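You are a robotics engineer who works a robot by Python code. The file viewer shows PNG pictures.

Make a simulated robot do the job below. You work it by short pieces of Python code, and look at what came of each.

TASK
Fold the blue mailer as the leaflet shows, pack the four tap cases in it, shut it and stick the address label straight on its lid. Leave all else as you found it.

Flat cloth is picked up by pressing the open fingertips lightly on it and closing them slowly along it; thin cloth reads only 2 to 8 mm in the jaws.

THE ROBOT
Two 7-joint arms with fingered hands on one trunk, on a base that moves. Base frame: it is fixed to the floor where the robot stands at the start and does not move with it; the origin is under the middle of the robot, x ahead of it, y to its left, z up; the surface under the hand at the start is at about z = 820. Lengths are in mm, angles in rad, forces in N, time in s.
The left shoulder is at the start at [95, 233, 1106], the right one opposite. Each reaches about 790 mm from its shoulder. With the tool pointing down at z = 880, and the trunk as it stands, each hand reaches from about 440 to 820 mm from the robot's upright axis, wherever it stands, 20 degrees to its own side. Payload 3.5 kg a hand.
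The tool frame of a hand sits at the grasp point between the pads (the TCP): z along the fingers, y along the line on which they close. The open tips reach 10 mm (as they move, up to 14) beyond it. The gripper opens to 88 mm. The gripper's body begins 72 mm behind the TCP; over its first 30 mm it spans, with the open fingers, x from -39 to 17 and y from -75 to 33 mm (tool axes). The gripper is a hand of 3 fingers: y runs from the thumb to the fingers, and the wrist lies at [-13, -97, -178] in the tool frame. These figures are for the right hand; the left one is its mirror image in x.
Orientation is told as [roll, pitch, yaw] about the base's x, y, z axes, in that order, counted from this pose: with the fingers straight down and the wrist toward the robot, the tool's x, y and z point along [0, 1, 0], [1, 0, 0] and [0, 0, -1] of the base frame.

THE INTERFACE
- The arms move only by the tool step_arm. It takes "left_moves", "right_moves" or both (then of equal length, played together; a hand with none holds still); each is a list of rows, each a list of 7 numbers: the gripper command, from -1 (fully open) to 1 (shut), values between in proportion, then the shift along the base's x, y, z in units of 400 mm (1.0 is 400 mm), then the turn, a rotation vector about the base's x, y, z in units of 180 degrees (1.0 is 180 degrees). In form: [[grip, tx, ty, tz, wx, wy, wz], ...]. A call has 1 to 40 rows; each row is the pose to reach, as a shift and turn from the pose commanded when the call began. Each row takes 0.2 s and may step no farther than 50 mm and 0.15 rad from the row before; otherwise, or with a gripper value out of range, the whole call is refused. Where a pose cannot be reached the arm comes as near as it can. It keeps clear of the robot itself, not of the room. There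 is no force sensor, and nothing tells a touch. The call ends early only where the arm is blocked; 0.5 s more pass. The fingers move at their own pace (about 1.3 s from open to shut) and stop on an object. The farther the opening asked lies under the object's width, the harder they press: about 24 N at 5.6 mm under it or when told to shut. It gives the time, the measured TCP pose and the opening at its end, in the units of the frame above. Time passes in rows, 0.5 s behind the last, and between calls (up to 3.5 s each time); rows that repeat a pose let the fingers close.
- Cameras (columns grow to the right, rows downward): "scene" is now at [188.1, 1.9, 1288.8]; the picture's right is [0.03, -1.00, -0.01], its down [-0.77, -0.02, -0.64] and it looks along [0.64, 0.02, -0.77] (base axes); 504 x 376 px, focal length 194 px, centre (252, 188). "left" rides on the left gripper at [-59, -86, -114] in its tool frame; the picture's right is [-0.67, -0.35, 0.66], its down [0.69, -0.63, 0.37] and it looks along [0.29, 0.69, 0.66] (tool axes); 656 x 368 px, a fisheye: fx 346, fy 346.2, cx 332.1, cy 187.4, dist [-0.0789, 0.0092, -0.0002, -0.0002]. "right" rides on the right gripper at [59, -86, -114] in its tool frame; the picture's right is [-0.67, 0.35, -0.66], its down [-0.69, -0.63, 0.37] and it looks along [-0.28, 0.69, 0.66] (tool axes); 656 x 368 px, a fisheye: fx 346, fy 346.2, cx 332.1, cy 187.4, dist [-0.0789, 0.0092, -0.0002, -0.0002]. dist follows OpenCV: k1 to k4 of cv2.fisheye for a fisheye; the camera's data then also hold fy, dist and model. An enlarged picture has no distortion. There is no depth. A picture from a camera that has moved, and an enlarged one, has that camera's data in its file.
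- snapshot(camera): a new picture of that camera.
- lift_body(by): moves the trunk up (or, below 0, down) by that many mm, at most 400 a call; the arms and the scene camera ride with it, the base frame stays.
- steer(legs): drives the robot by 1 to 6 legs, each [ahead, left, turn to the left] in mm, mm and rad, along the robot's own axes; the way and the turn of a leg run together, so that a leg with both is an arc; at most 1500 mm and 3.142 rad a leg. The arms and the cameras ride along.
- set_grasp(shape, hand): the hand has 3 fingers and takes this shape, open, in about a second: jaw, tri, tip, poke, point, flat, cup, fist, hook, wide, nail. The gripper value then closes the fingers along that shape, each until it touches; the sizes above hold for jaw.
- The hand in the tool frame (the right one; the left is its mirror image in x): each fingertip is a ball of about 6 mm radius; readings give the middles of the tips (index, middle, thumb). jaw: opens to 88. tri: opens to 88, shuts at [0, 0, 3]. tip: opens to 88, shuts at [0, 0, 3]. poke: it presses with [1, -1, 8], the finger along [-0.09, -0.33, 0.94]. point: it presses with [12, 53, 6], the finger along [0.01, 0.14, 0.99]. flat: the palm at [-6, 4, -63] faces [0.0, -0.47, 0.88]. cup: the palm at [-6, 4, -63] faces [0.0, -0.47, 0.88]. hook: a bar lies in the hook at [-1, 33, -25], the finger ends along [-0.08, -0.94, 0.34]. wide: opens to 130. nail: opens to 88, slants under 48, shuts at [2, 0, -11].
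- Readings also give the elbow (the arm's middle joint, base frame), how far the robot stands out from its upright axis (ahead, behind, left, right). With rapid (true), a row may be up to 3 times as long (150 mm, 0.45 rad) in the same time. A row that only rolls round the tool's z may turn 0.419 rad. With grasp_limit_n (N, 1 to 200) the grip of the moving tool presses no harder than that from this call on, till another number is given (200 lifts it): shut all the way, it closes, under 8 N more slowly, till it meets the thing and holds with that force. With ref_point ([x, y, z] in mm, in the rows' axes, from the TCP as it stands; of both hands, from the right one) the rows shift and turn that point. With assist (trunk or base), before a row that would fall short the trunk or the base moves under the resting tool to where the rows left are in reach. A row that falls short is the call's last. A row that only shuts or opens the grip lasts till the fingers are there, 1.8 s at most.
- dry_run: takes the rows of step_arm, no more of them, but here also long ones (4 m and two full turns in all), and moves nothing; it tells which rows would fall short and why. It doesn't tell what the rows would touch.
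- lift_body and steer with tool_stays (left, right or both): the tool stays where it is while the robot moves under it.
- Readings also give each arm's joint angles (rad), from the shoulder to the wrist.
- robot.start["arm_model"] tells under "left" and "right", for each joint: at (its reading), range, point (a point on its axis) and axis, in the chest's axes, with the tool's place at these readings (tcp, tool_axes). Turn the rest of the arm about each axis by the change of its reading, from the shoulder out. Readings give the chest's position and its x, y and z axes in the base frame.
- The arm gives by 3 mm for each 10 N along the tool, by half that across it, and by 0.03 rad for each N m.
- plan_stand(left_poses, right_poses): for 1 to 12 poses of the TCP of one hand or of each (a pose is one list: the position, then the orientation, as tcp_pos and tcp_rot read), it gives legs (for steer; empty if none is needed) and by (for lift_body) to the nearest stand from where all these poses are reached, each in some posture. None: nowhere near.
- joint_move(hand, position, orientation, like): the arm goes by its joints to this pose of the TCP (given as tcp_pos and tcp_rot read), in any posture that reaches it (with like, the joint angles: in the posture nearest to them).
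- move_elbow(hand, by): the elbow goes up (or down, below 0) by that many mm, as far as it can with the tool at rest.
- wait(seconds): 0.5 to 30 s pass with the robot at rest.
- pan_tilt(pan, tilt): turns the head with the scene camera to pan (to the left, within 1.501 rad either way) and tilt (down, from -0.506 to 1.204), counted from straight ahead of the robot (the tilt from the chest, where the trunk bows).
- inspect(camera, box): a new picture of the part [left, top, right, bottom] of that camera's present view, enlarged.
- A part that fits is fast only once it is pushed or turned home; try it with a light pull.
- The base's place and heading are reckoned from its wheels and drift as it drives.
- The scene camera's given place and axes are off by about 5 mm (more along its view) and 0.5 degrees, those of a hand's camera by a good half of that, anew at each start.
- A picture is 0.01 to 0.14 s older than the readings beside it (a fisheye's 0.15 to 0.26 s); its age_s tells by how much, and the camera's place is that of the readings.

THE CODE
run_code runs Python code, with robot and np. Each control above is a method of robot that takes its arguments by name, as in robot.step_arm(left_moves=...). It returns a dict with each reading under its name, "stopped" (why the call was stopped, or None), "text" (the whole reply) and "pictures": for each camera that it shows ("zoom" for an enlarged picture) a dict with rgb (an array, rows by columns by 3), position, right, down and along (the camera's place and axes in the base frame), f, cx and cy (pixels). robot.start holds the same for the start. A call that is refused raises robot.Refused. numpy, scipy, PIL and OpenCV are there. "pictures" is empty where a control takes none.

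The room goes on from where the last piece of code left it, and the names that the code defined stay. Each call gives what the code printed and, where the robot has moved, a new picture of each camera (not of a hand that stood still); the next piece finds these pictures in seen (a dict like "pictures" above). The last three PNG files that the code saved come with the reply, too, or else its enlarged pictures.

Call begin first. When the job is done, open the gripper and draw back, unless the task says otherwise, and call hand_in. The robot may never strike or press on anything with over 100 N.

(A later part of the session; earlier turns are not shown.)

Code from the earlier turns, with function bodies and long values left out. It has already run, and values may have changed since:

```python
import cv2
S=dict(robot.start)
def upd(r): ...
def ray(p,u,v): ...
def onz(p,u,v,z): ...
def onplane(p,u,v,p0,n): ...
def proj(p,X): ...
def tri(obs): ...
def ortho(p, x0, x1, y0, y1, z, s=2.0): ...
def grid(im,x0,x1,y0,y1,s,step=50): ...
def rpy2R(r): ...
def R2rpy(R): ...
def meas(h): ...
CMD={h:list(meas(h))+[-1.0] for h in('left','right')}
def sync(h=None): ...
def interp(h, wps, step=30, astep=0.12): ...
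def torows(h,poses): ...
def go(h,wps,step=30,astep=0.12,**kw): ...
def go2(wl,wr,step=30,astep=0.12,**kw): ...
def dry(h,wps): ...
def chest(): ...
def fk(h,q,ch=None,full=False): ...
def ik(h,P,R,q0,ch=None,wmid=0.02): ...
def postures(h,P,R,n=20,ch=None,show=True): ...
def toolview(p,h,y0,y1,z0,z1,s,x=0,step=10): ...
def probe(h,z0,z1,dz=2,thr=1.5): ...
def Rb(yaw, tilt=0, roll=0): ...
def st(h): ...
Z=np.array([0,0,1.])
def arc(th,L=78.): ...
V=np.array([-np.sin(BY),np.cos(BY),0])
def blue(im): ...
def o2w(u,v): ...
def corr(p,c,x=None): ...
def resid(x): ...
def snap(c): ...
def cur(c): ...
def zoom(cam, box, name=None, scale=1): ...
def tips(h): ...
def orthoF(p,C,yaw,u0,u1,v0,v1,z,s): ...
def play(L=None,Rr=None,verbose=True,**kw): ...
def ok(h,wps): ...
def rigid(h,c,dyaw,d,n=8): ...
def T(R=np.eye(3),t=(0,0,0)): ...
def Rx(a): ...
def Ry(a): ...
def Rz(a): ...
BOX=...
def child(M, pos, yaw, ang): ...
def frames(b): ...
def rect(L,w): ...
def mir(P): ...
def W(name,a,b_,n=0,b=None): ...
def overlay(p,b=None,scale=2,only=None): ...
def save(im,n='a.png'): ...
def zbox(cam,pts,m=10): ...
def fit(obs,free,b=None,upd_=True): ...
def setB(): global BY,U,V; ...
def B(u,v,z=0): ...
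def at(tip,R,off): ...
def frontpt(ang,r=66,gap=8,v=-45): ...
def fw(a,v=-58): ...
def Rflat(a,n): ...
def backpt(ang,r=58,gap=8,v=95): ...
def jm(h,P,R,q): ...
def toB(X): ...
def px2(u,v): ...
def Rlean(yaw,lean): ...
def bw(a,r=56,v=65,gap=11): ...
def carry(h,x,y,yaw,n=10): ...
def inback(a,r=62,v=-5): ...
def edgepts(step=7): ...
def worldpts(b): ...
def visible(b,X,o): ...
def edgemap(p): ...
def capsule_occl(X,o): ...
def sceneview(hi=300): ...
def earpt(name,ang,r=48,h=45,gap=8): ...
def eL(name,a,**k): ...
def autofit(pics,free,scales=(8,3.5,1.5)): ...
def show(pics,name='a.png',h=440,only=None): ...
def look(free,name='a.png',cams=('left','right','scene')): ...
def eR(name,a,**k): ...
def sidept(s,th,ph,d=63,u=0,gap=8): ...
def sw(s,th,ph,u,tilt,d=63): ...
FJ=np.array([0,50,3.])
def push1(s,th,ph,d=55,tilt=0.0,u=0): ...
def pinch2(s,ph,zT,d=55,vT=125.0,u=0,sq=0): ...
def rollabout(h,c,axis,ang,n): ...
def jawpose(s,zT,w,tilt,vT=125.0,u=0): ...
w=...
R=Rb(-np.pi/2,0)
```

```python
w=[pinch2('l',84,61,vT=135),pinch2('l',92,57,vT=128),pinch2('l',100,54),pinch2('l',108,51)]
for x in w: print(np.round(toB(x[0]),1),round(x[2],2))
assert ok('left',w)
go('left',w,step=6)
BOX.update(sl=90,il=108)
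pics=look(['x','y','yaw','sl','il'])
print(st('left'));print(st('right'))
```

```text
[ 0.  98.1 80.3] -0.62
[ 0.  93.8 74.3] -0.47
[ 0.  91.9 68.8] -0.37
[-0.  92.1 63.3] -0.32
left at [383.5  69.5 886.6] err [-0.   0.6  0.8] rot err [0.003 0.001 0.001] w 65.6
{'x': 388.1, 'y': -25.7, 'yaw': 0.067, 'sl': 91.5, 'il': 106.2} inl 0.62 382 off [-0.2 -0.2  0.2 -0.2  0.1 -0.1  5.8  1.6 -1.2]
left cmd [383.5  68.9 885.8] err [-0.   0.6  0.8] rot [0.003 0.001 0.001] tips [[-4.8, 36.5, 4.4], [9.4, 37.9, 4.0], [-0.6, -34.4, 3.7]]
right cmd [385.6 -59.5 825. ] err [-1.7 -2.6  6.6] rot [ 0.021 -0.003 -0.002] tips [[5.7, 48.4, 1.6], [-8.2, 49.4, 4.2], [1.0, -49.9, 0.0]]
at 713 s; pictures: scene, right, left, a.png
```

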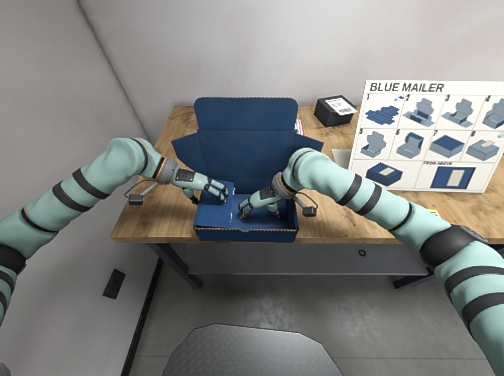

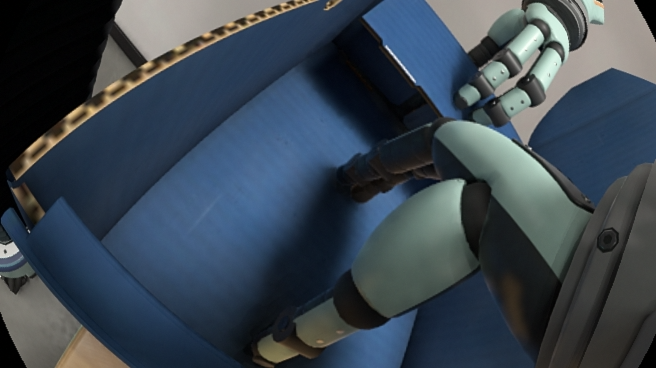

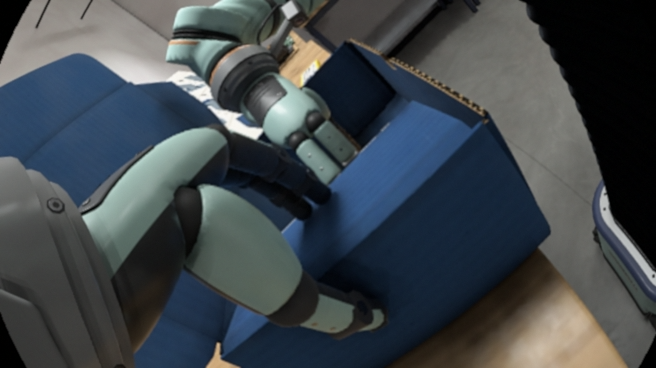

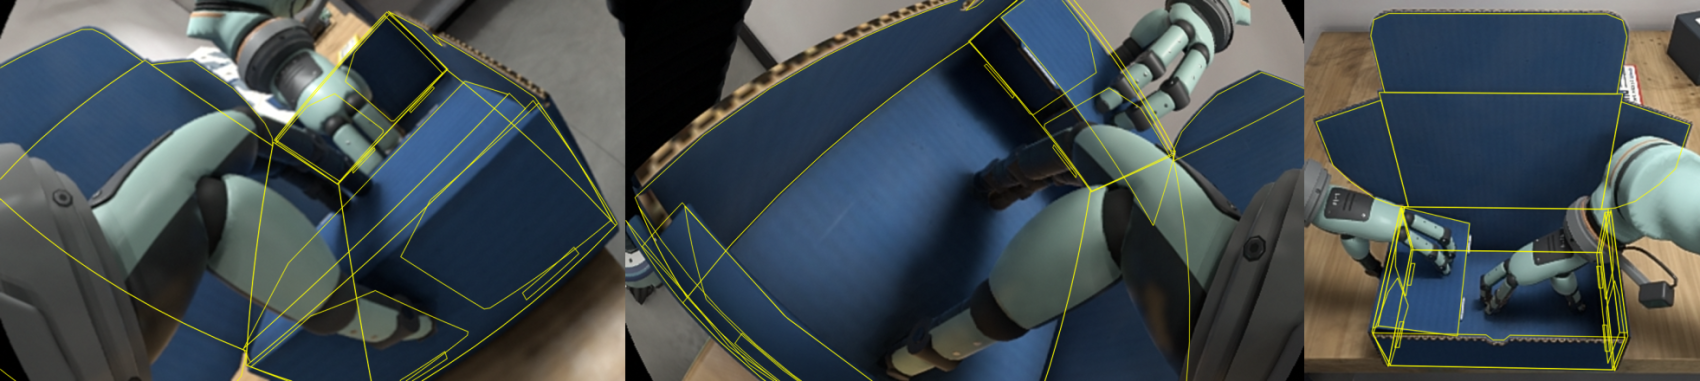

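```python
w=[pinch2('l',ph,zT) for ph,zT in zip(np.linspace(114,150,7),np.linspace(49,31,7))]
for x in w: print(np.round(toB(x[0]),1),round(x[2],2),round((1-x[2])*44,1))
assert ok('left',w)
go('left',w,step=4)
BOX.update(sl=90,il=150)
pics=look(['x','y','yaw','sl','il'])
print(st('left'));print(st('right'))
```

```text
[-0.  92.6 59.4] -0.27 56.0
[-0.  93.4 55. ] -0.22 53.6
[-0.  94.5 50.8] -0.16 50.8
[-0.  95.9 46.6] -0.08 47.6
[-0.  97.5 42.7] 0.0 44.0
[-0.  99.4 38.9] 0.09 39.9
[  0.  101.5  35.4] 0.19 35.5
left at [382.1  77.8 858.1] err [0.8 2.2 0.2] rot err [ 0.013 -0.002  0.003] w 32.4
{'x': 388.9, 'y': -26.1, 'yaw': 0.066, 'sl': 96.5, 'il': 149.8} inl 0.57 315 off [ 0.3 -0.1 -0.1 -0.1  0.  -0.4 -3.   1.4  2.5]
left cmd [381.3  75.6 857.9] err [0.8 2.2 0.2] rot [ 0.013 -0.002  0.003] tips [[-4.5, 19.2, 2.8], [8.6, 20.5, 1.7], [0.0, -22.2, 2.6]]
right cmd [385.6 -59.5 825. ] err [-2.1 -2.1  6.4] rot [ 0.019 -0.003  0.   ] tips [[5.7, 48.4, 1.6], [-9.3, 50.1, 3.2], [1.0, -49.9, 0.0]]
at 717 s; pictures: scene, right, left, a.png
```

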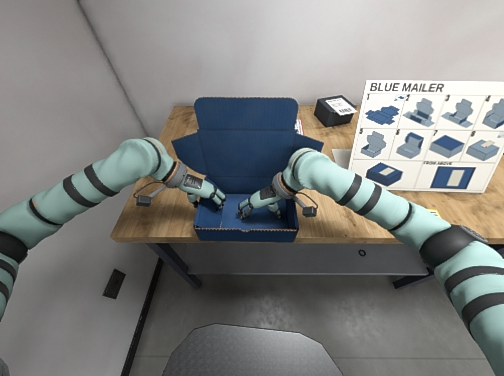

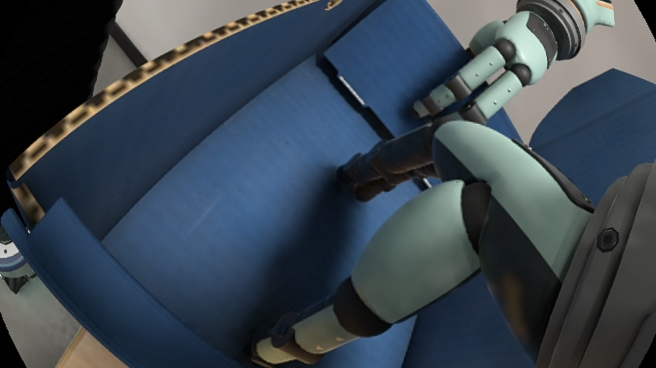

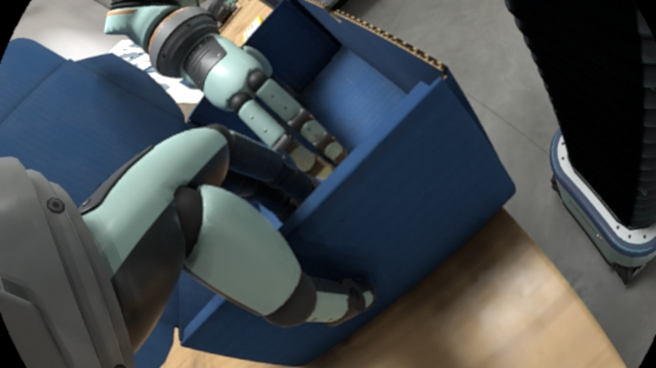

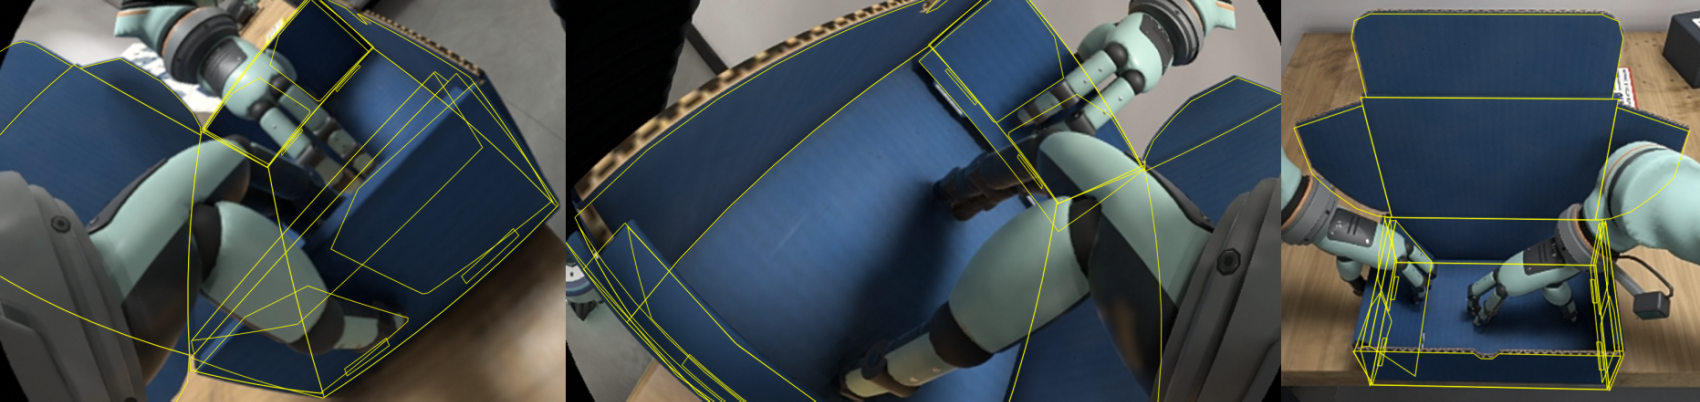

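```python
BOX.update(sl=89,il=150,x=388.1,y=-25.7,yaw=0.067)
pics=look(['x','y','yaw','il'])
print(toB(np.array(S['left_tcp_pos'])))
print([np.round(toB(t),1) for t in tips('left')])
```

```text
{'x': 388.1, 'y': -25.8, 'yaw': 0.069, 'il': 147.8} inl 0.68 310 off [ 0.8 -0.2 -0.3 -1.2  0.1  0.1  6.3  1.3 -1.5]
[  1.2 103.7  35.6]
[array([-3.3, 84.4, 34.2]), array([ 9.8, 83.2, 35.5]), array([  1.1, 125.7,  31.3])]
at 719 s; pictures: a.png
```

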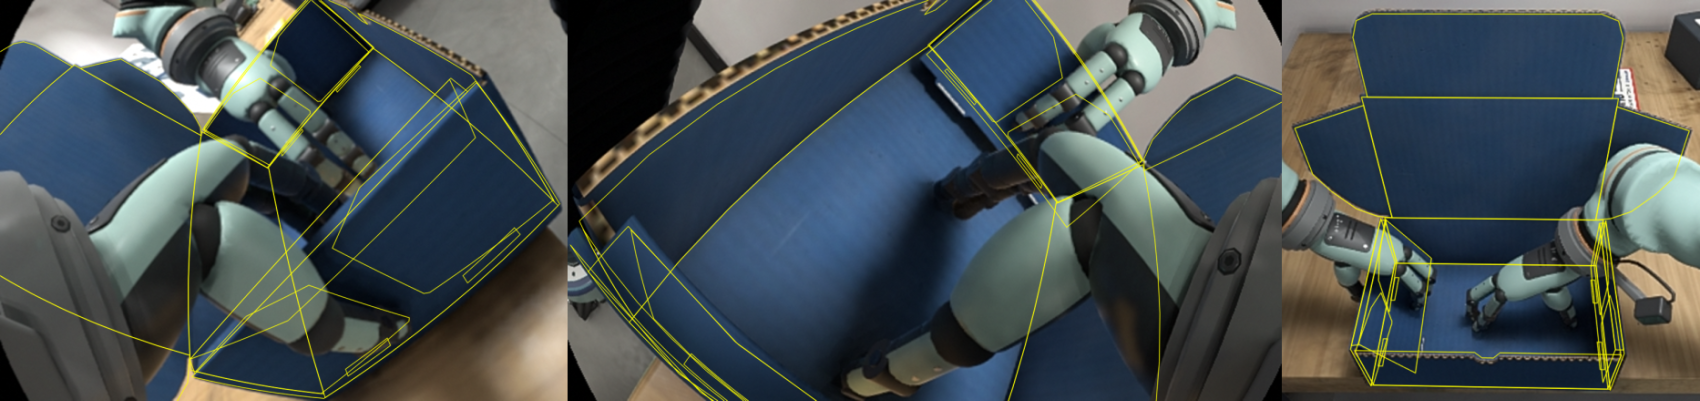

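```python
w=[jawpose('l',22,38,.04),jawpose('l',14,42,.03)]
assert ok('left',w)
go('left',w,step=3)
print(st('left')); print([np.round(toB(t),1) for t in tips('left')])
ws=[36,32,28,24,20]
go('left',[jawpose('l',14,x,t) for x,t in zip(ws,np.linspace(.03,.085,5))],step=0.8)
print(st('left')); print([np.round(toB(t),1) for t in tips('left')])
z=zbox('right',[B(-75,110,0),B(75,110,0),B(-75,110,80),B(75,110,80),B(-75,70,0),B(75,70,0)])
save(z['rgb'])
```

```text
left at [380.8  73.2 842.7] err [-0.5  1.1  3.4] rot err [-0.     0.002  0.002] w 43.8
left cmd [381.3  72.1 839.3] err [-0.5  1.1  3.4] rot [-0.     0.002  0.002] tips [[-4.6, 26.7, 2.4], [10.2, 27.3, 4.4], [-0.1, -30.0, 2.7]]
[array([-5. , 72.5, 18.6]), array([ 9.8, 71.8, 16.6]), array([ -0.6, 129.1,  16.6])]
left at [382.6  83.8 839.2] err [ 2.   0.6 -0.7] rot err [0.006 0.    0.002] w 21.3
left cmd [380.6  83.2 839.9] err [ 2.   0.6 -0.7] rot [0.006 0.    0.002] tips [[-5.2, 16.0, 2.8], [8.9, 15.8, 3.7], [0.7, -18.1, 2.0]]
[array([-3.1, 93.5, 15.2]), array([11. , 93.6, 14.3]), array([  2.7, 127.6,  13.3])]
at 727 s; pictures: scene, left, a.png
```

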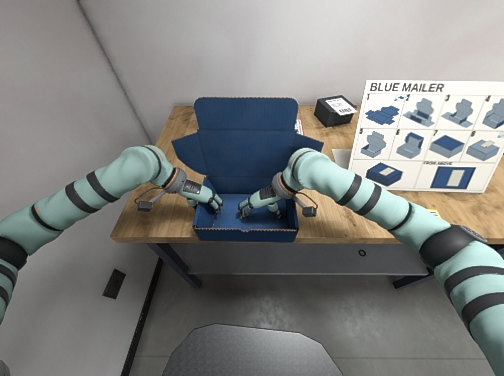

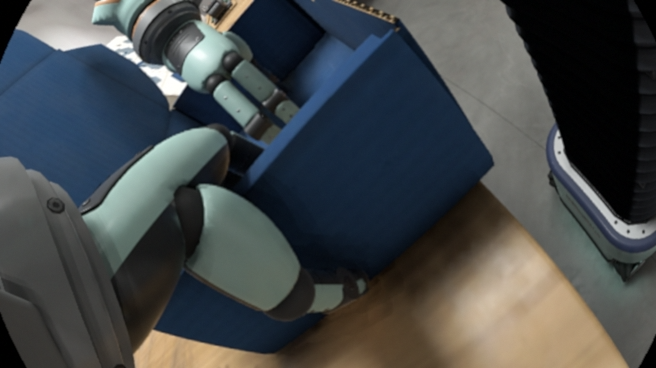

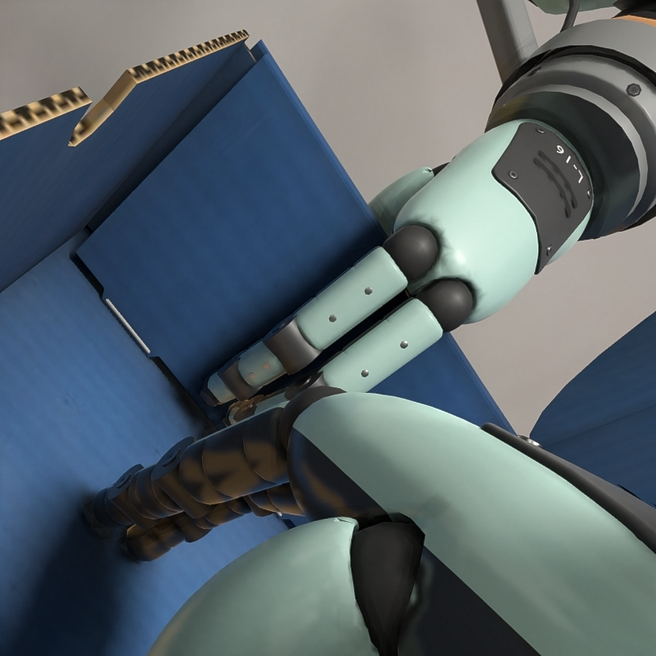

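```python
ws=[16,12,8,5]
go('left',[jawpose('l',14,x,t) for x,t in zip(ws,np.linspace(.1,.14,4))],step=0.8)
print(st('left')); print([np.round(toB(t),1) for t in tips('left')])
go('left',[(None,None,1.0),(None,None,1.0),(None,None,1.0)])
print(st('left')); print([np.round(toB(t),1) for t in tips('left')])
z=zbox('right',[B(-75,110,0),B(75,110,0),B(-75,110,80),B(75,110,80),B(-75,70,0),B(75,70,0)])
save(z['rgb'])
```

```text
left at [380.2  89.9 837.6] err [ 0.2 -0.9 -2.1] rot err [ 0.012  0.006 -0.001] w 9.5
left cmd [380.   90.8 839.7] err [ 0.2 -0.9 -2.1] rot [ 0.012  0.006 -0.001] tips [[-0.6, 7.6, 2.7], [8.9, 8.6, 0.2], [0.7, -8.5, 0.4]]
[array([ -0.5, 108. ,  13.4]), array([  9. , 107.4,  16. ]), array([  0.8, 124.3,  13.6])]
left at [380.   90.2 837.8] err [-0.  -0.6 -1.9] rot err [0.005 0.003 0.   ] w 8.8
left cmd [380.   90.8 839.7] err [-0.  -0.6 -1.9] rot [0.005 0.003 0.   ] tips [[-5.0, 7.1, 2.0], [8.9, 8.6, 0.2], [0.7, -8.5, 0.4]]
[array([ -5.1, 108.9,  14.3]), array([  8.8, 107.7,  16.2]), array([  0.6, 124.6,  13.8])]
at 733 s; pictures: scene, right, left, a.png
```

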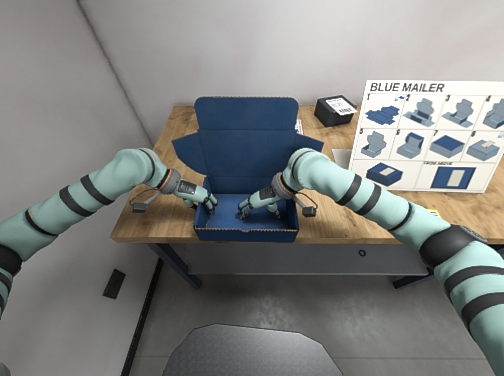

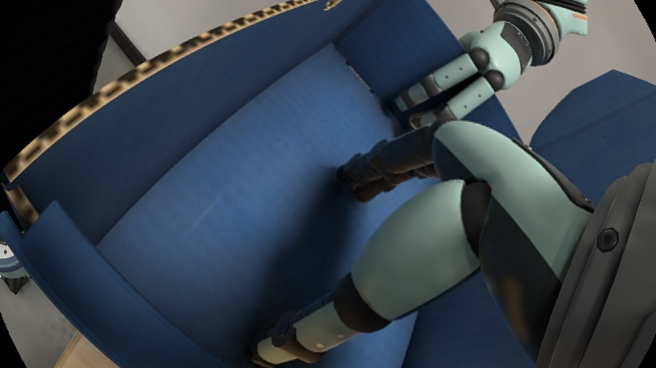

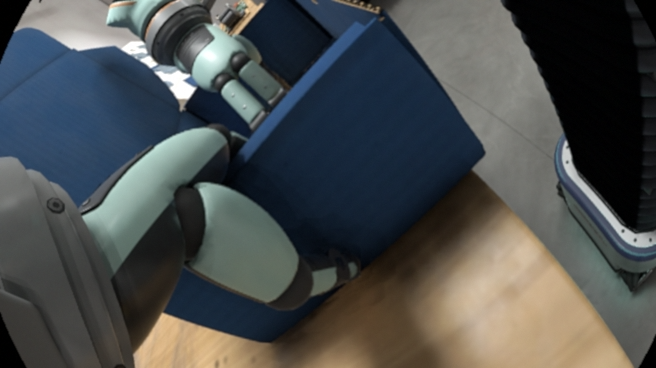

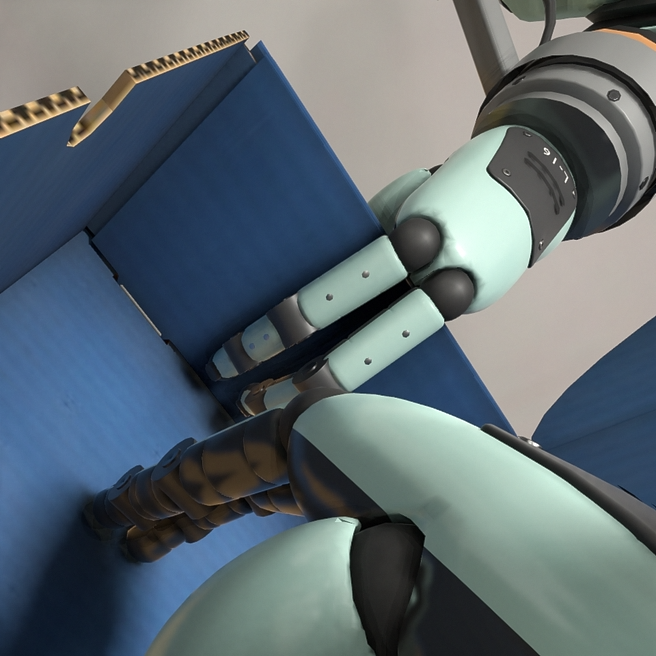

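```python
z0=zbox('right',[B(-70,105,0),B(-20,105,0),B(-70,115,15),B(-20,115,15)],4)
go('left',[jawpose('l',14,x,.14,vT=125+(x-8)/2) for x in [8,12,16,22,30]],step=0.8)
print(st('left')); print([np.round(toB(t),1) for t in tips('left')])
z1=zbox('right',[B(-70,105,0),B(-20,105,0),B(-70,115,15),B(-20,115,15)],4)
z=zbox('right',[B(-75,110,0),B(75,110,0),B(-75,110,80),B(75,110,80),B(-75,70,0),B(75,70,0)])
rs=lambda im,h=560: cv2.resize(im,(int(im.shape[1]*h/im.shape[0]),h))
save(np.hstack([rs(z0['rgb']),rs(z1['rgb']),rs(z['rgb'])]))
```

```text
left at [381.1  89.  840. ] err [ 1.  -0.5 -1.4] rot err [ 0.004  0.003 -0.002] w 30.0
left cmd [380.1  89.5 841.4] err [ 1.  -0.5 -1.4] rot [ 0.004  0.003 -0.002] tips [[-5.2, 21.2, 3.6], [9.5, 20.5, 3.5], [0.5, -20.9, 2.3]]
[array([-4.3, 93.5, 16.8]), array([10.4, 94.2, 16.8]), array([  1.5, 135.4,  12.4])]
at 735 s; pictures: scene, left, a.png
```

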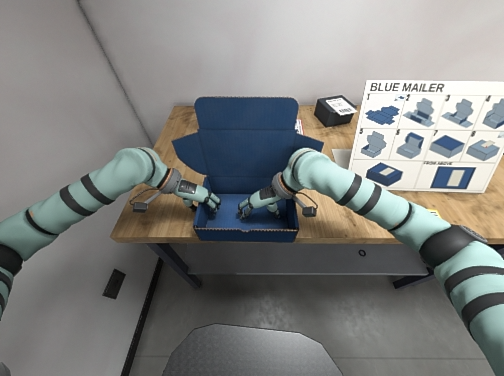

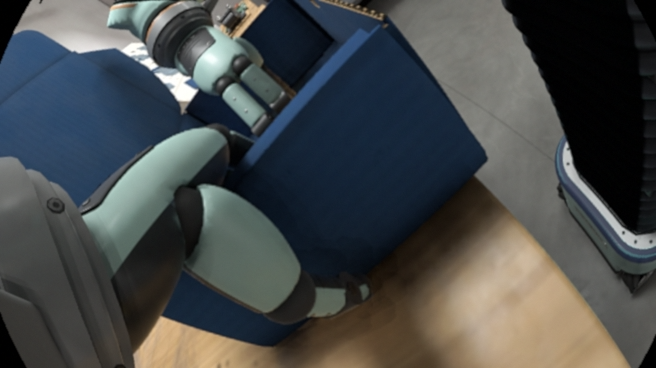

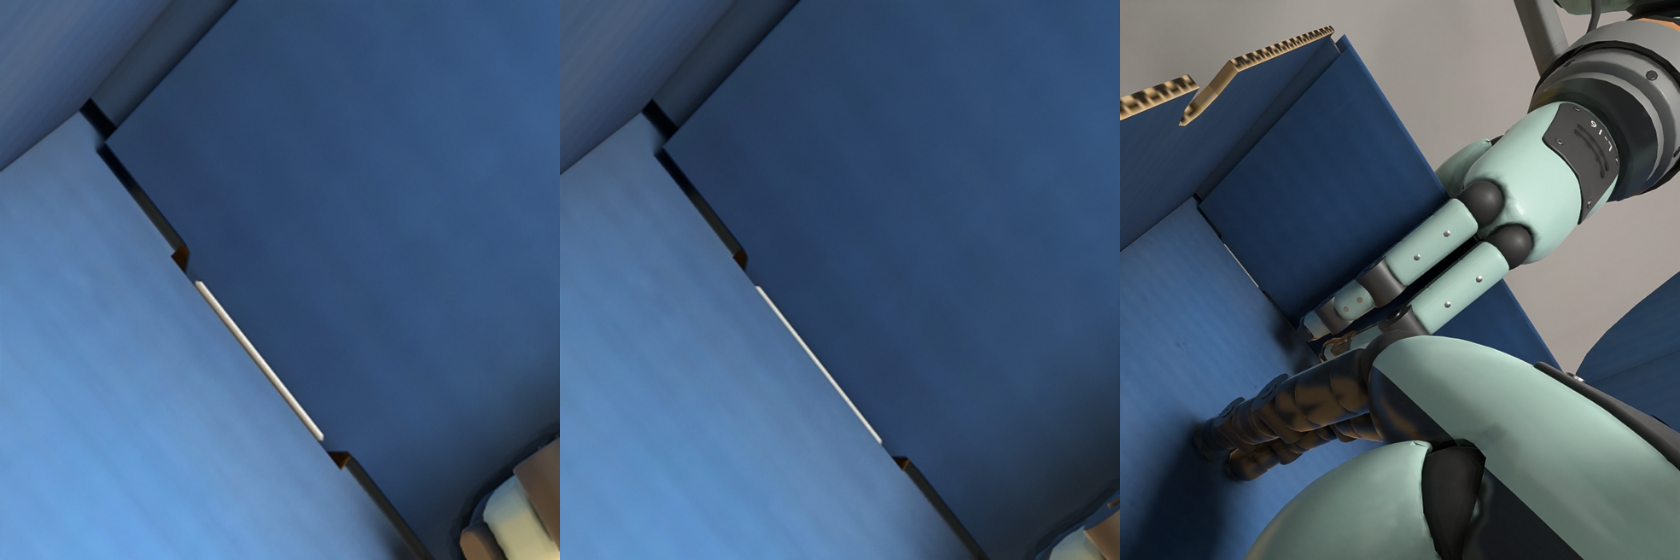

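```python
p,R,g=CMD['left']
go('left',[(p+Z*60,None,None),(p+Z*110+V*30,None,None)],step=15)
BOX.update(sl=90,il=180)
pics=look(['x','y','yaw','front','back','lid'])
z1=zbox('right',[B(-70,105,0),B(70,105,0),B(-70,115,15),B(70,115,15)],4)
z2=zbox('left',[B(-70,-105,0),B(70,-105,0),B(-70,-115,15),B(70,-115,15)],4)
save(np.hstack([rs(z1['rgb'],650),rs(z2['rgb'],650)]),'b.png')
```

```text
left at [379.2 119.4 951.5] err [1.1 0.  0.1] rot err [0.004 0.003 0.   ] w 30.0
{'x': 389.7, 'y': -26.3, 'yaw': 0.069, 'front': 88.8, 'back': 88.4, 'lid': -0.7} inl 0.58 390 off [ 0.9 -0.1 -0.5 -1.2 -0.  -0.   4.3  1.8 -1.5]
at 740 s; pictures: scene, right, left, a.png, b.png
```

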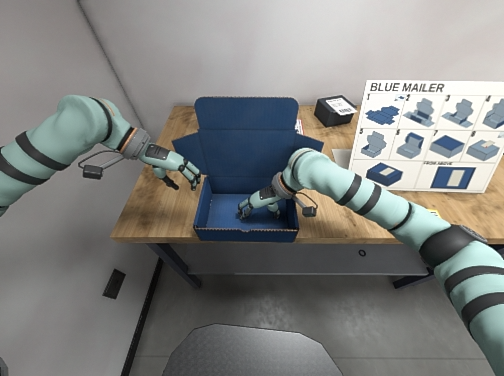

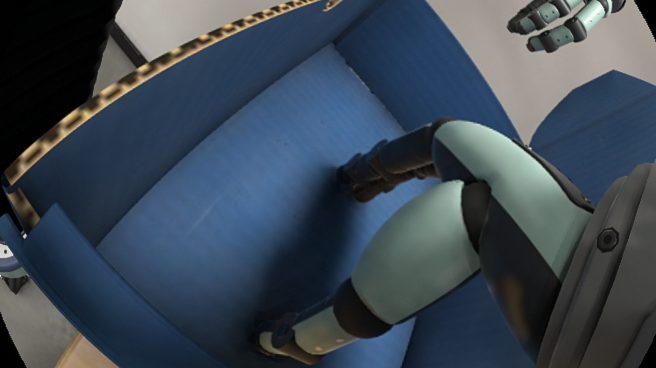

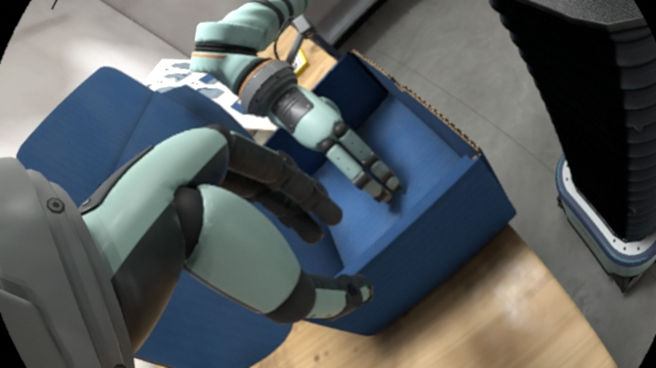

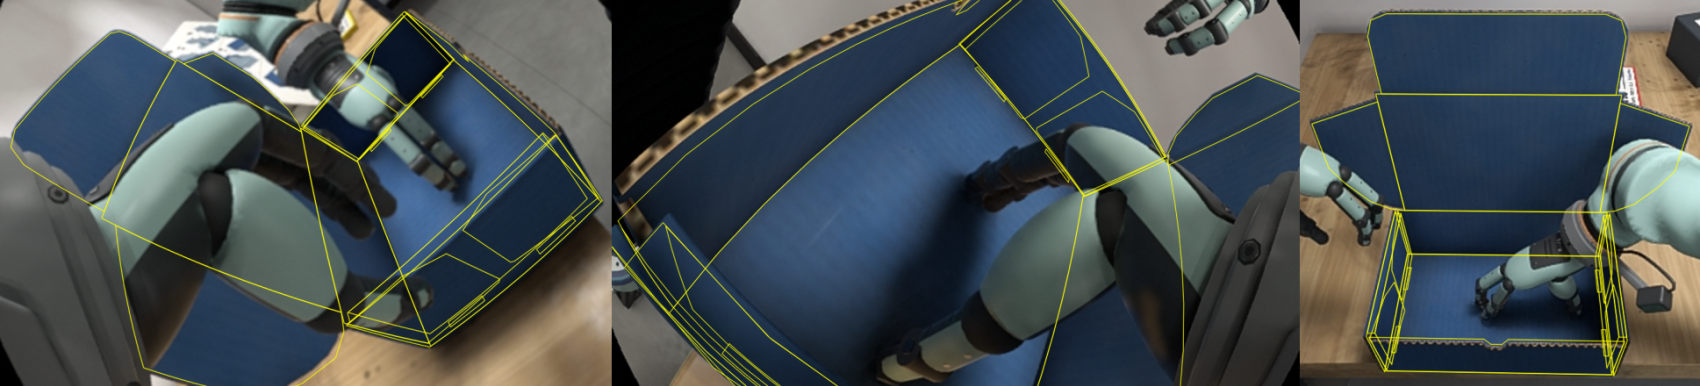

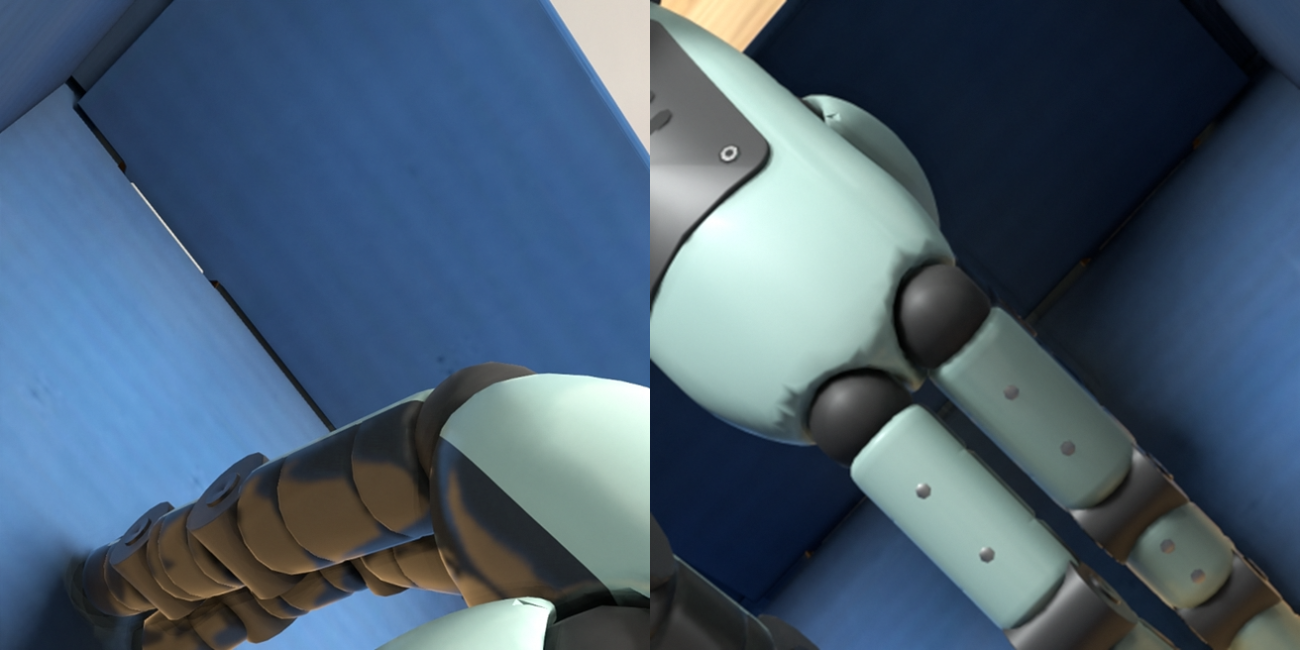

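```python
p,R,g=CMD['right']
go('right',[(p+Z*15,None,None),(p+Z*70,None,None),(B(-15,-60,135),None,None)],step=15)
z1=zbox('right',[B(-70,105,0),B(70,105,0),B(-70,115,15),B(70,115,15)],4)
z2=zbox('left',[B(-70,-105,0),B(70,-105,0),B(-70,-115,15),B(70,-115,15)],4)
z3=zbox('scene',[B(-80,125,0),B(80,125,80),B(-80,-125,80),B(80,-125,80)],4)
save(np.hstack([rs(z1['rgb'],560),rs(z2['rgb'],560),rs(z3['rgb'],560)]),'b.png')
print({k:v for k,v in S.items() if k not in('pictures','text')})
```

```text
right at [378.9 -86.9 958.2] err [-0.   0.3  0.7] rot err [-0.002  0.001 -0.001] w 81.9
{'stopped': None, 'clock': 744.3, 'left_tcp_pos': [378.5, 120.4, 950.5], 'left_tcp_rot': [-0.005, -0.136, -1.503], 'left_width': 30.0, 'left_shape': 'jaw', 'left_fingertips': [[-4.8, 21.0, 3.5], [9.5, 20.5, 3.5], [1.3, -21.9, 1.6]], 'left_joint angles': [0.867, 1.227, -0.449, 1.976, 2.361, -1.461, -0.291], 'left_elbow': [168.5, 420.2, 1045.1], 'right_tcp_pos': [378.9, -86.9, 958.2], 'right_tcp_rot': [0.001, 0.002, 1.675], 'right_width': 81.9, 'right_shape': 'jaw', 'right_fingertips': [[5.7, 48.4, 1.6], [-9.3, 50.1, 3.2], [-0.2, -51.4, 0.6]], 'right_joint angles': [1.335, 0.777, -0.817, 1.876, 2.121, -1.552, 0.075], 'right_elbow': [292.4, -436.6, 1050.1], 'trunk travel left (down, up)': [-185.0, 269.0], 'robot x, y, heading': [-66.6, -74.8, 0.001], 'stands out': [519.0, 253.0, 568.0, 432.0], 'chest position': [-34.4, -71.9, 1105.9], 'chest axes': [[0.981, 0.0058, -0.1941], [-0.0061, 1.0, -0.0008], [0.1941, 0.0019, 0.981]], 'head pan, tilt': [0.082, 0.7], 'arm_model': {'left': {'at': [1.77168, 1.18508, -0.99885, 2.15409, 1.97798, -1.99352, 2.00905], 'range': [[-1.15192, 2.96706], [-0.40143, 2.56563], [-2.56563, 2.56563], [0.03491, 2.51327], [-2.86234, 2.86234], [-2.86234, 2.86234], [-3.00197, 3.00197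]], 'point': [[36.0, 173.5, 0.5], [55.5, 233.9, 23.4], [111.4, 297.3, 55.1], [257.2, 425.0, 142.9], [289.7, 341.7, 177.6], [309.0, 152.3, 217.1], [350.6, 152.3, 181.1]], 'axis': [[0.0009, -0.9555, -0.2951], [-0.2028, -0.2891, 0.9356], [-0.6193, -0.7022, -0.3512], [0.5811, -0.1091, -0.8065], [-0.0996, 0.974, -0.2035], [-0.8914, 0.3667, -0.2666], [-0.7565, 0.0004, 0.6539]], 'slides': [False, False, False, False, False, False, False], 'tcp': [441.2, 139.5, 63.7], 'tool_axes': [[-0.0005, 1.0, -0.0012], [0.9776, 0.0008, 0.2106], [0.2106, -0.0011, -0.9776]]}, 'right': {'at': [1.51215, 1.62211, -0.76568, 2.11743, -2.18882, 1.7455, -2.75151], 'range': [[-1.15192, 2.96706], [-0.40143, 2.56563], [-2.56563, 2.56563], [0.03491, 2.51327], [-2.86234, 2.86234], [-2.86234, 2.86234], [-3.00197, 3.00197]], 'point': [[36.0, -172.5, 0.7], [55.8, -234.3, 18.7], [77.9, -318.3, 43.5], [150.0, -503.9, 118.6], [210.7, -448.7, 168.4], [304.0, -294.2, 240.6], [345.6, -294.2, 204.6]], 'axis': [[-0.0011, -0.9552, 0.296], [-0.0554, -0.2955, -0.9538], [0.2447, -0.9301, 0.2739], [-0.6595, 0.0475, 0.7502], [0.4801, 0.7946, 0.3717], [0.1627, 0.8008, -0.5764], [0.7562, -0.0001, -0.6543]], 'slides': [False, False, False, False, False, False, False], 'tcp': [436.1, -281.5, 87.1], 'tool_axes': [[-0.0001, 1.0, -0.0002], [0.9777, 0.0002, 0.2102], [0.2102, -0.0002, -0.9777]]}}, "right joints allow a turn about the tool's z of": [2.967, -1.047], "left joints allow a turn about the tool's z of": [0.873, -2.269], 'stopped in row 7 (left hand)': 'the arm was blocked; the commanded pose is now the measured one', 'right hand out of reach, approached as far as the arm can': 'row 5 (row 5: the arm is stretched; short by 5.0 mm and 0.0 rad)'}
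at 744 s; pictures: scene, right, b.png
```

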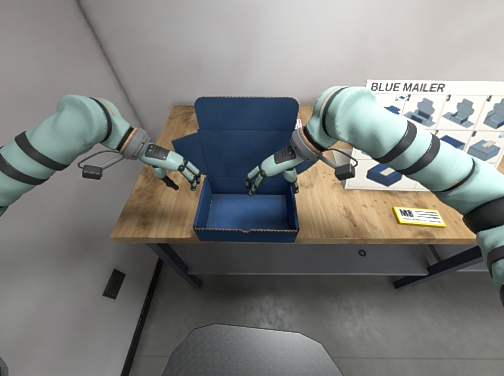

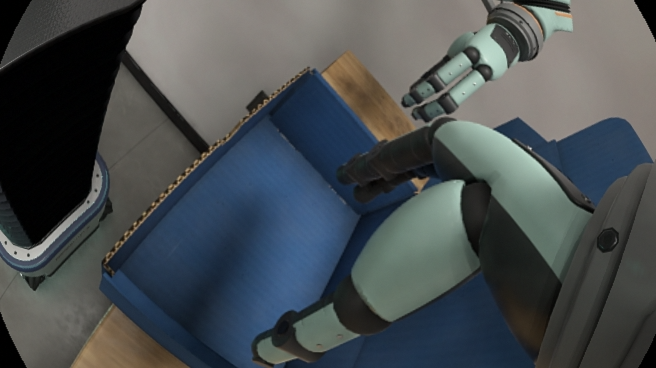

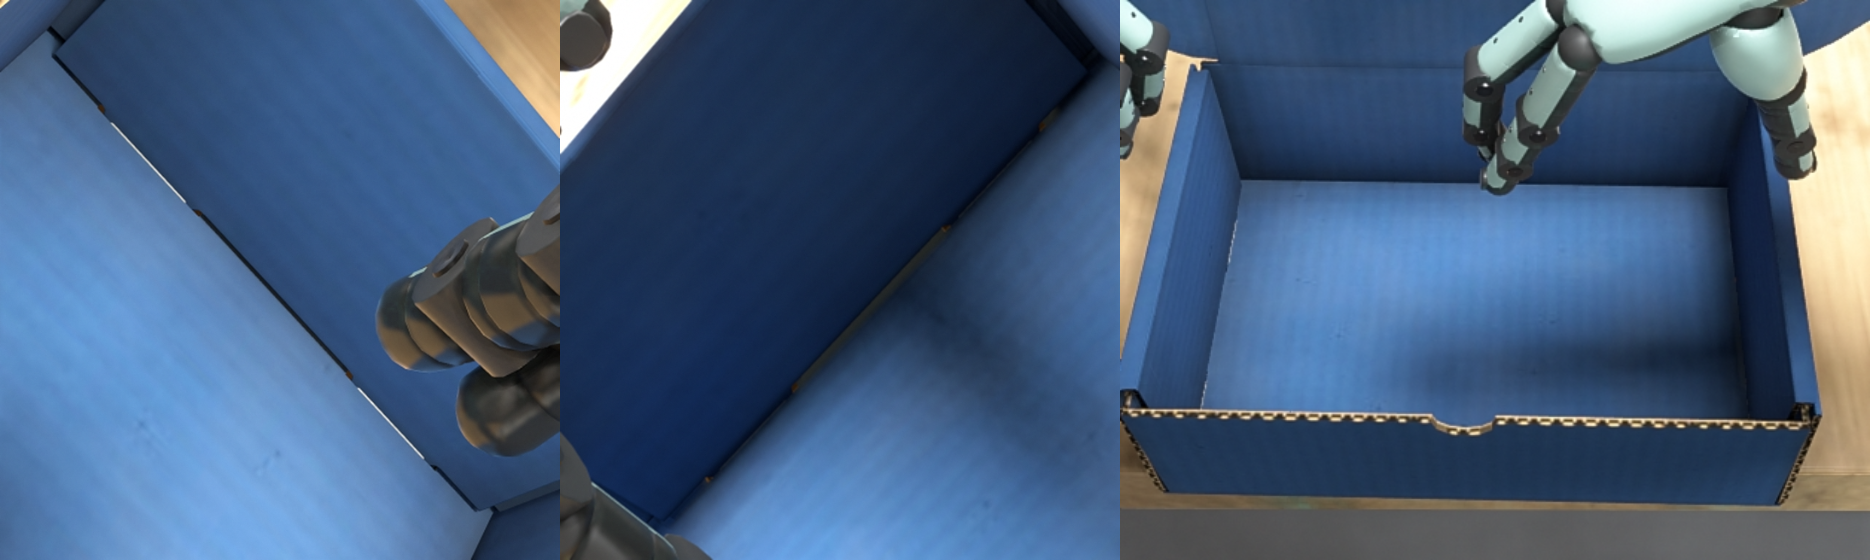

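```python
g40=1-2*40/88
RL=Rb(-np.pi/2,0);RR=Rb(np.pi/2,0)
wl=[(B(-5,114.5,115),RL,g40),(B(-5,114.5,52),RL,g40)]
wr=[(B(-5,-114.5,125),RR,g40),(B(-5,-114.5,52),RR,g40)]
assert ok('left',wl) and ok('right',wr)
go2(wl[:1],wr[:1]); go2([(None,None,g40)],[(None,None,g40)])
go2(wl[1:],wr[1:],step=20)
go2([(None,None,1.0)],[(None,None,1.0)],grasp_limit_n=12)
print(S['left_width'],S['right_width'])
c=B(0,0); d=[50,0,0]
wl=rigid('left',c,0,d,8); wr=rigid('right',c,0,d,8)
print(ok('left',wl[-1:]),ok('right',wr[-1:]))
```

```text
left at [376.7  88.5 936. ] err [-0.1  1.  -1.5] rot err [ 0.002  0.002 -0.001] w 39.6
right at [ 390.9 -141.8  948.7] err [-1.7 -0.9  1.2] rot err [-0.001  0.002  0.   ] w 39.2
left at [376.7  88.8 936.5] err [-0.1  1.3 -1. ] rot err [ 0.001  0.002 -0.001] w 39.6
right at [ 389.8 -140.9  948.9] err [-2.8  0.   1.4] rot err [-0.001  0.002  0.   ] w 40.2
left at [376.8  88.7 872.9] err [-0.   1.2 -1.6] rot err [ 0.001  0.002 -0.001] w 39.6
right at [ 390.4 -141.6  875.1] err [-2.2 -0.7  0.6] rot err [-0.001  0.002  0.   ] w 40.2
left at [377.2  88.7 872.4] err [ 0.4  1.2 -2.1] rot err [ 0.001  0.002 -0.001] w 4.4
right at [ 392.2 -142.5  874.3] err [-0.4 -1.6 -0.2] rot err [-0.001  0.002  0.   ] w 5.7
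4.4 5.7
True True
at 750 s; pictures: scene, right, left
```

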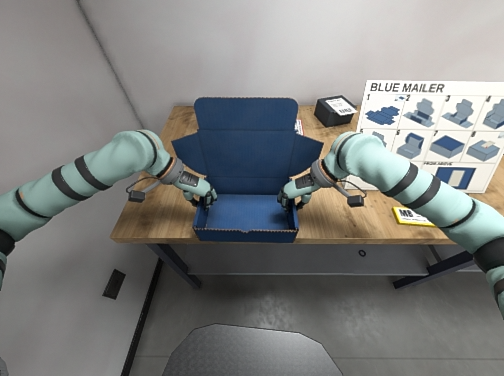

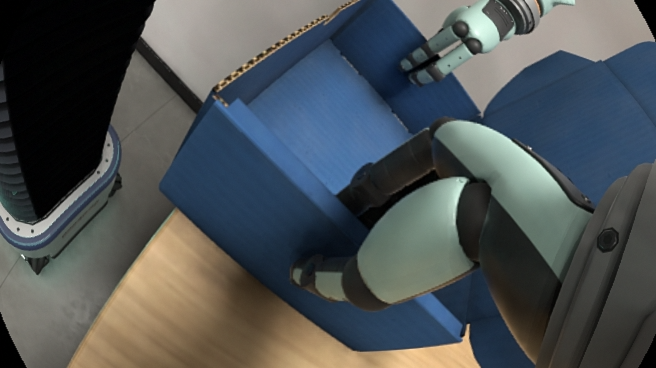

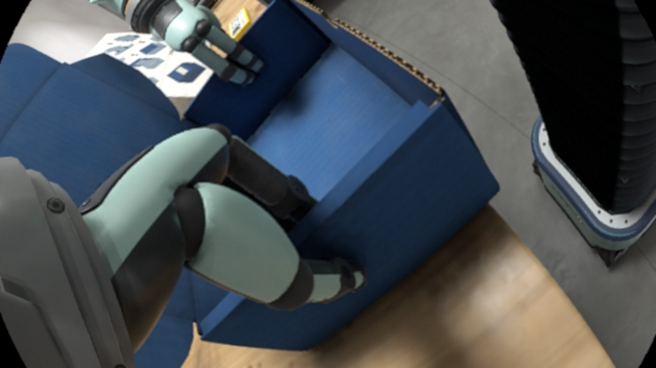

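```python
c=B(0,0); d=[430-BOX['x'],40-BOX['y'],0]
wl=rigid('left',c,0,d,10); wr=rigid('right',c,0,d,10)
assert ok('left',wl[-1:]) and ok('right',wr[-1:])
go2(wl,wr); BOX.update(x=430,y=40); setB()
print(S['left_elbow'])
go2([(None,None,g40)],[(None,None,g40)])
pics=look(['x','y','yaw','front','back','lid'])
pl,pr=CMD['left'][0],CMD['right'][0]
go2([(pl+Z*80,None,None)],[(pr+Z*80,None,None)],step=20)
```

```text
left at [416.6 154.4 873.6] err [-0.5  0.5 -0.9] rot err [ 0.001  0.002 -0.001] w 2.2
right at [431.1 -74.2 875. ] err [-1.8  0.4  0.5] rot err [-0.003  0.002  0.   ] w 5.0
[175.9, 408.5, 1022.3]
left at [416.6 154.3 873.7] err [-0.5  0.4 -0.8] rot err [ 0.001  0.002 -0.001] w 40.2
right at [431.3 -74.6 874.6] err [-1.6 -0.   0.1] rot err [-0.003  0.002  0.   ] w 38.7
{'x': 428.3, 'y': 42.2, 'yaw': 0.063, 'front': 89.1, 'back': 86.8, 'lid': 1.5} inl 0.59 463 off [ 0.6  0.5  0.1 -0.9 -0.5 -0.5  4.9  0.3 -0.7]
left at [418.2 153.3 953. ] err [ 1.1 -0.6 -1.5] rot err [ 0.001  0.002 -0.001] w 40.4
right at [432.1 -74.8 953.7] err [-0.8 -0.2 -0.8] rot err [-0.003  0.002  0.   ] w 38.9
at 756 s; pictures: scene, right, left, a.png
```

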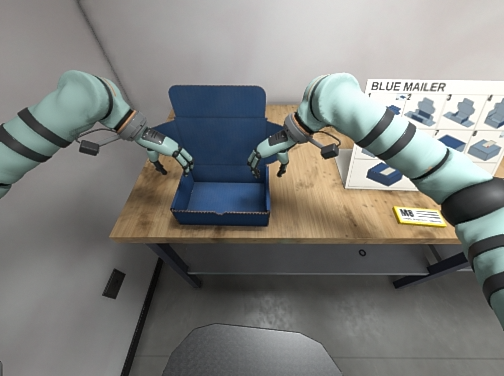

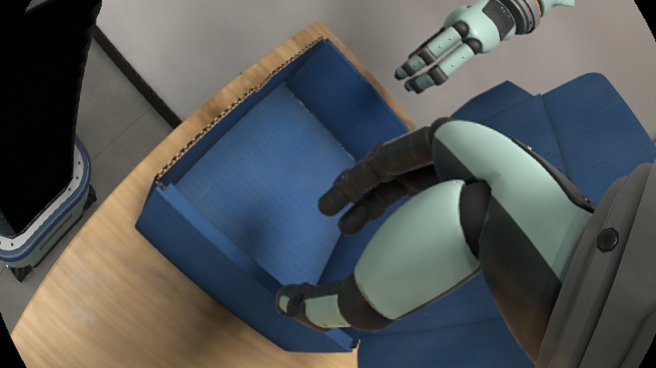

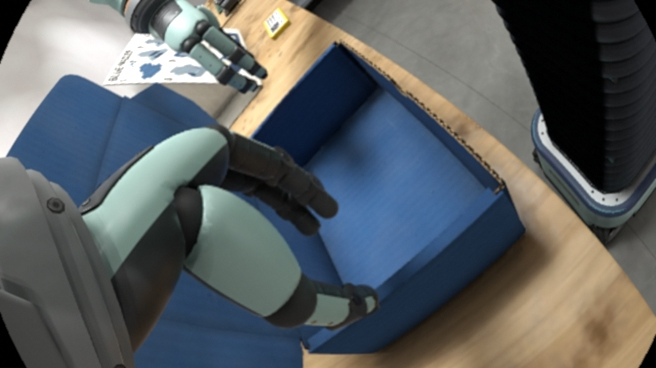

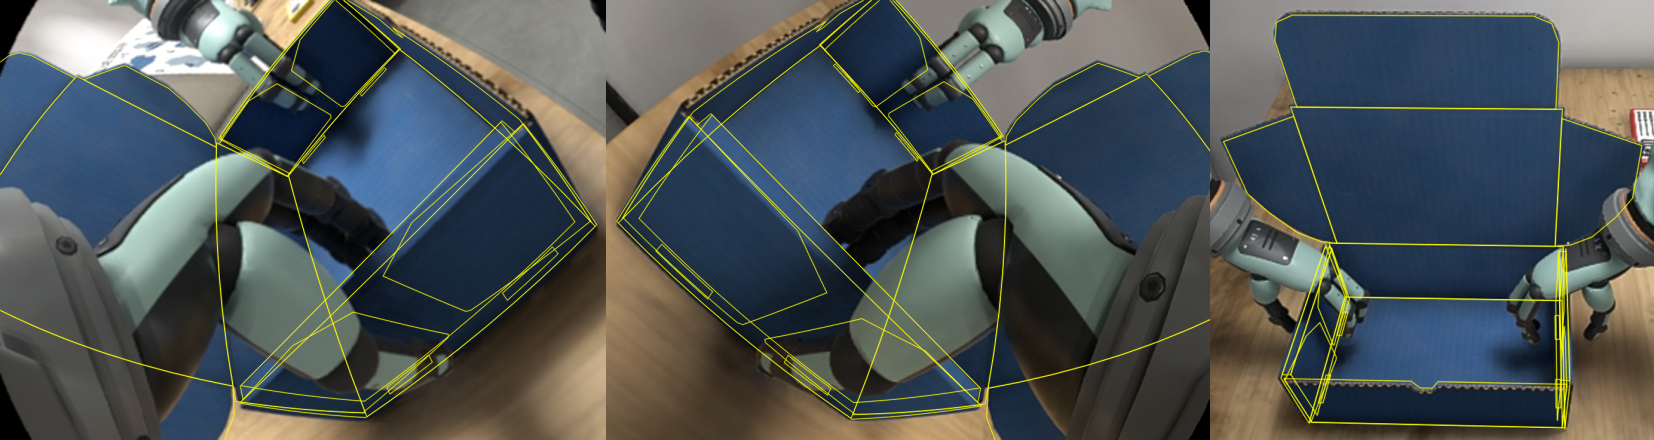

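```python
pl,pr=CMD['left'][0],CMD['right'][0]
go2([(pl+[-70,0,20],None,-1.0)],[(pr+[-70,-30,20],None,-1.0)],step=25)
upd(robot.lift_body(by=250)); sync()
print(S['left_tcp_pos'],S['right_tcp_pos'],S['chest position'],S['chest axes'],S['left_elbow'],S['right_elbow'],S['trunk travel left (down, up)'])
upd(robot.pan_tilt(pan=-0.45,tilt=0.75))
ps=snap('scene'); print(ps['position'])
save(cv2.resize(ps['rgb'],None,fx=2.5,fy=2.5,interpolation=cv2.INTER_CUBIC))
```

```text
left at [348.3 152.8 972. ] err [ 1.2 -1.1 -2.5] rot err [ 0.001  0.001 -0.001] w 83.3
right at [ 360.8 -105.2  975.2] err [-2.1 -0.6  0.7] rot err [-0.002  0.001 -0.003] w 82.4
[348.1, 154.5, 1221.9] [361.8, -103.7, 1223.5] [-91.8, -72.6, 1361.3] [[1.0, 0.0061, -0.0042], [-0.0061, 1.0, -0.0008], [0.0042, 0.0008, 1.0]] [124.6, 415.2, 1346.9] [236.4, -443.9, 1344.8] [-435.0, 19.0]
[   9.86525307 -112.75166976 1572.26913894]
at 762 s; pictures: scene, right, left, a.png
```

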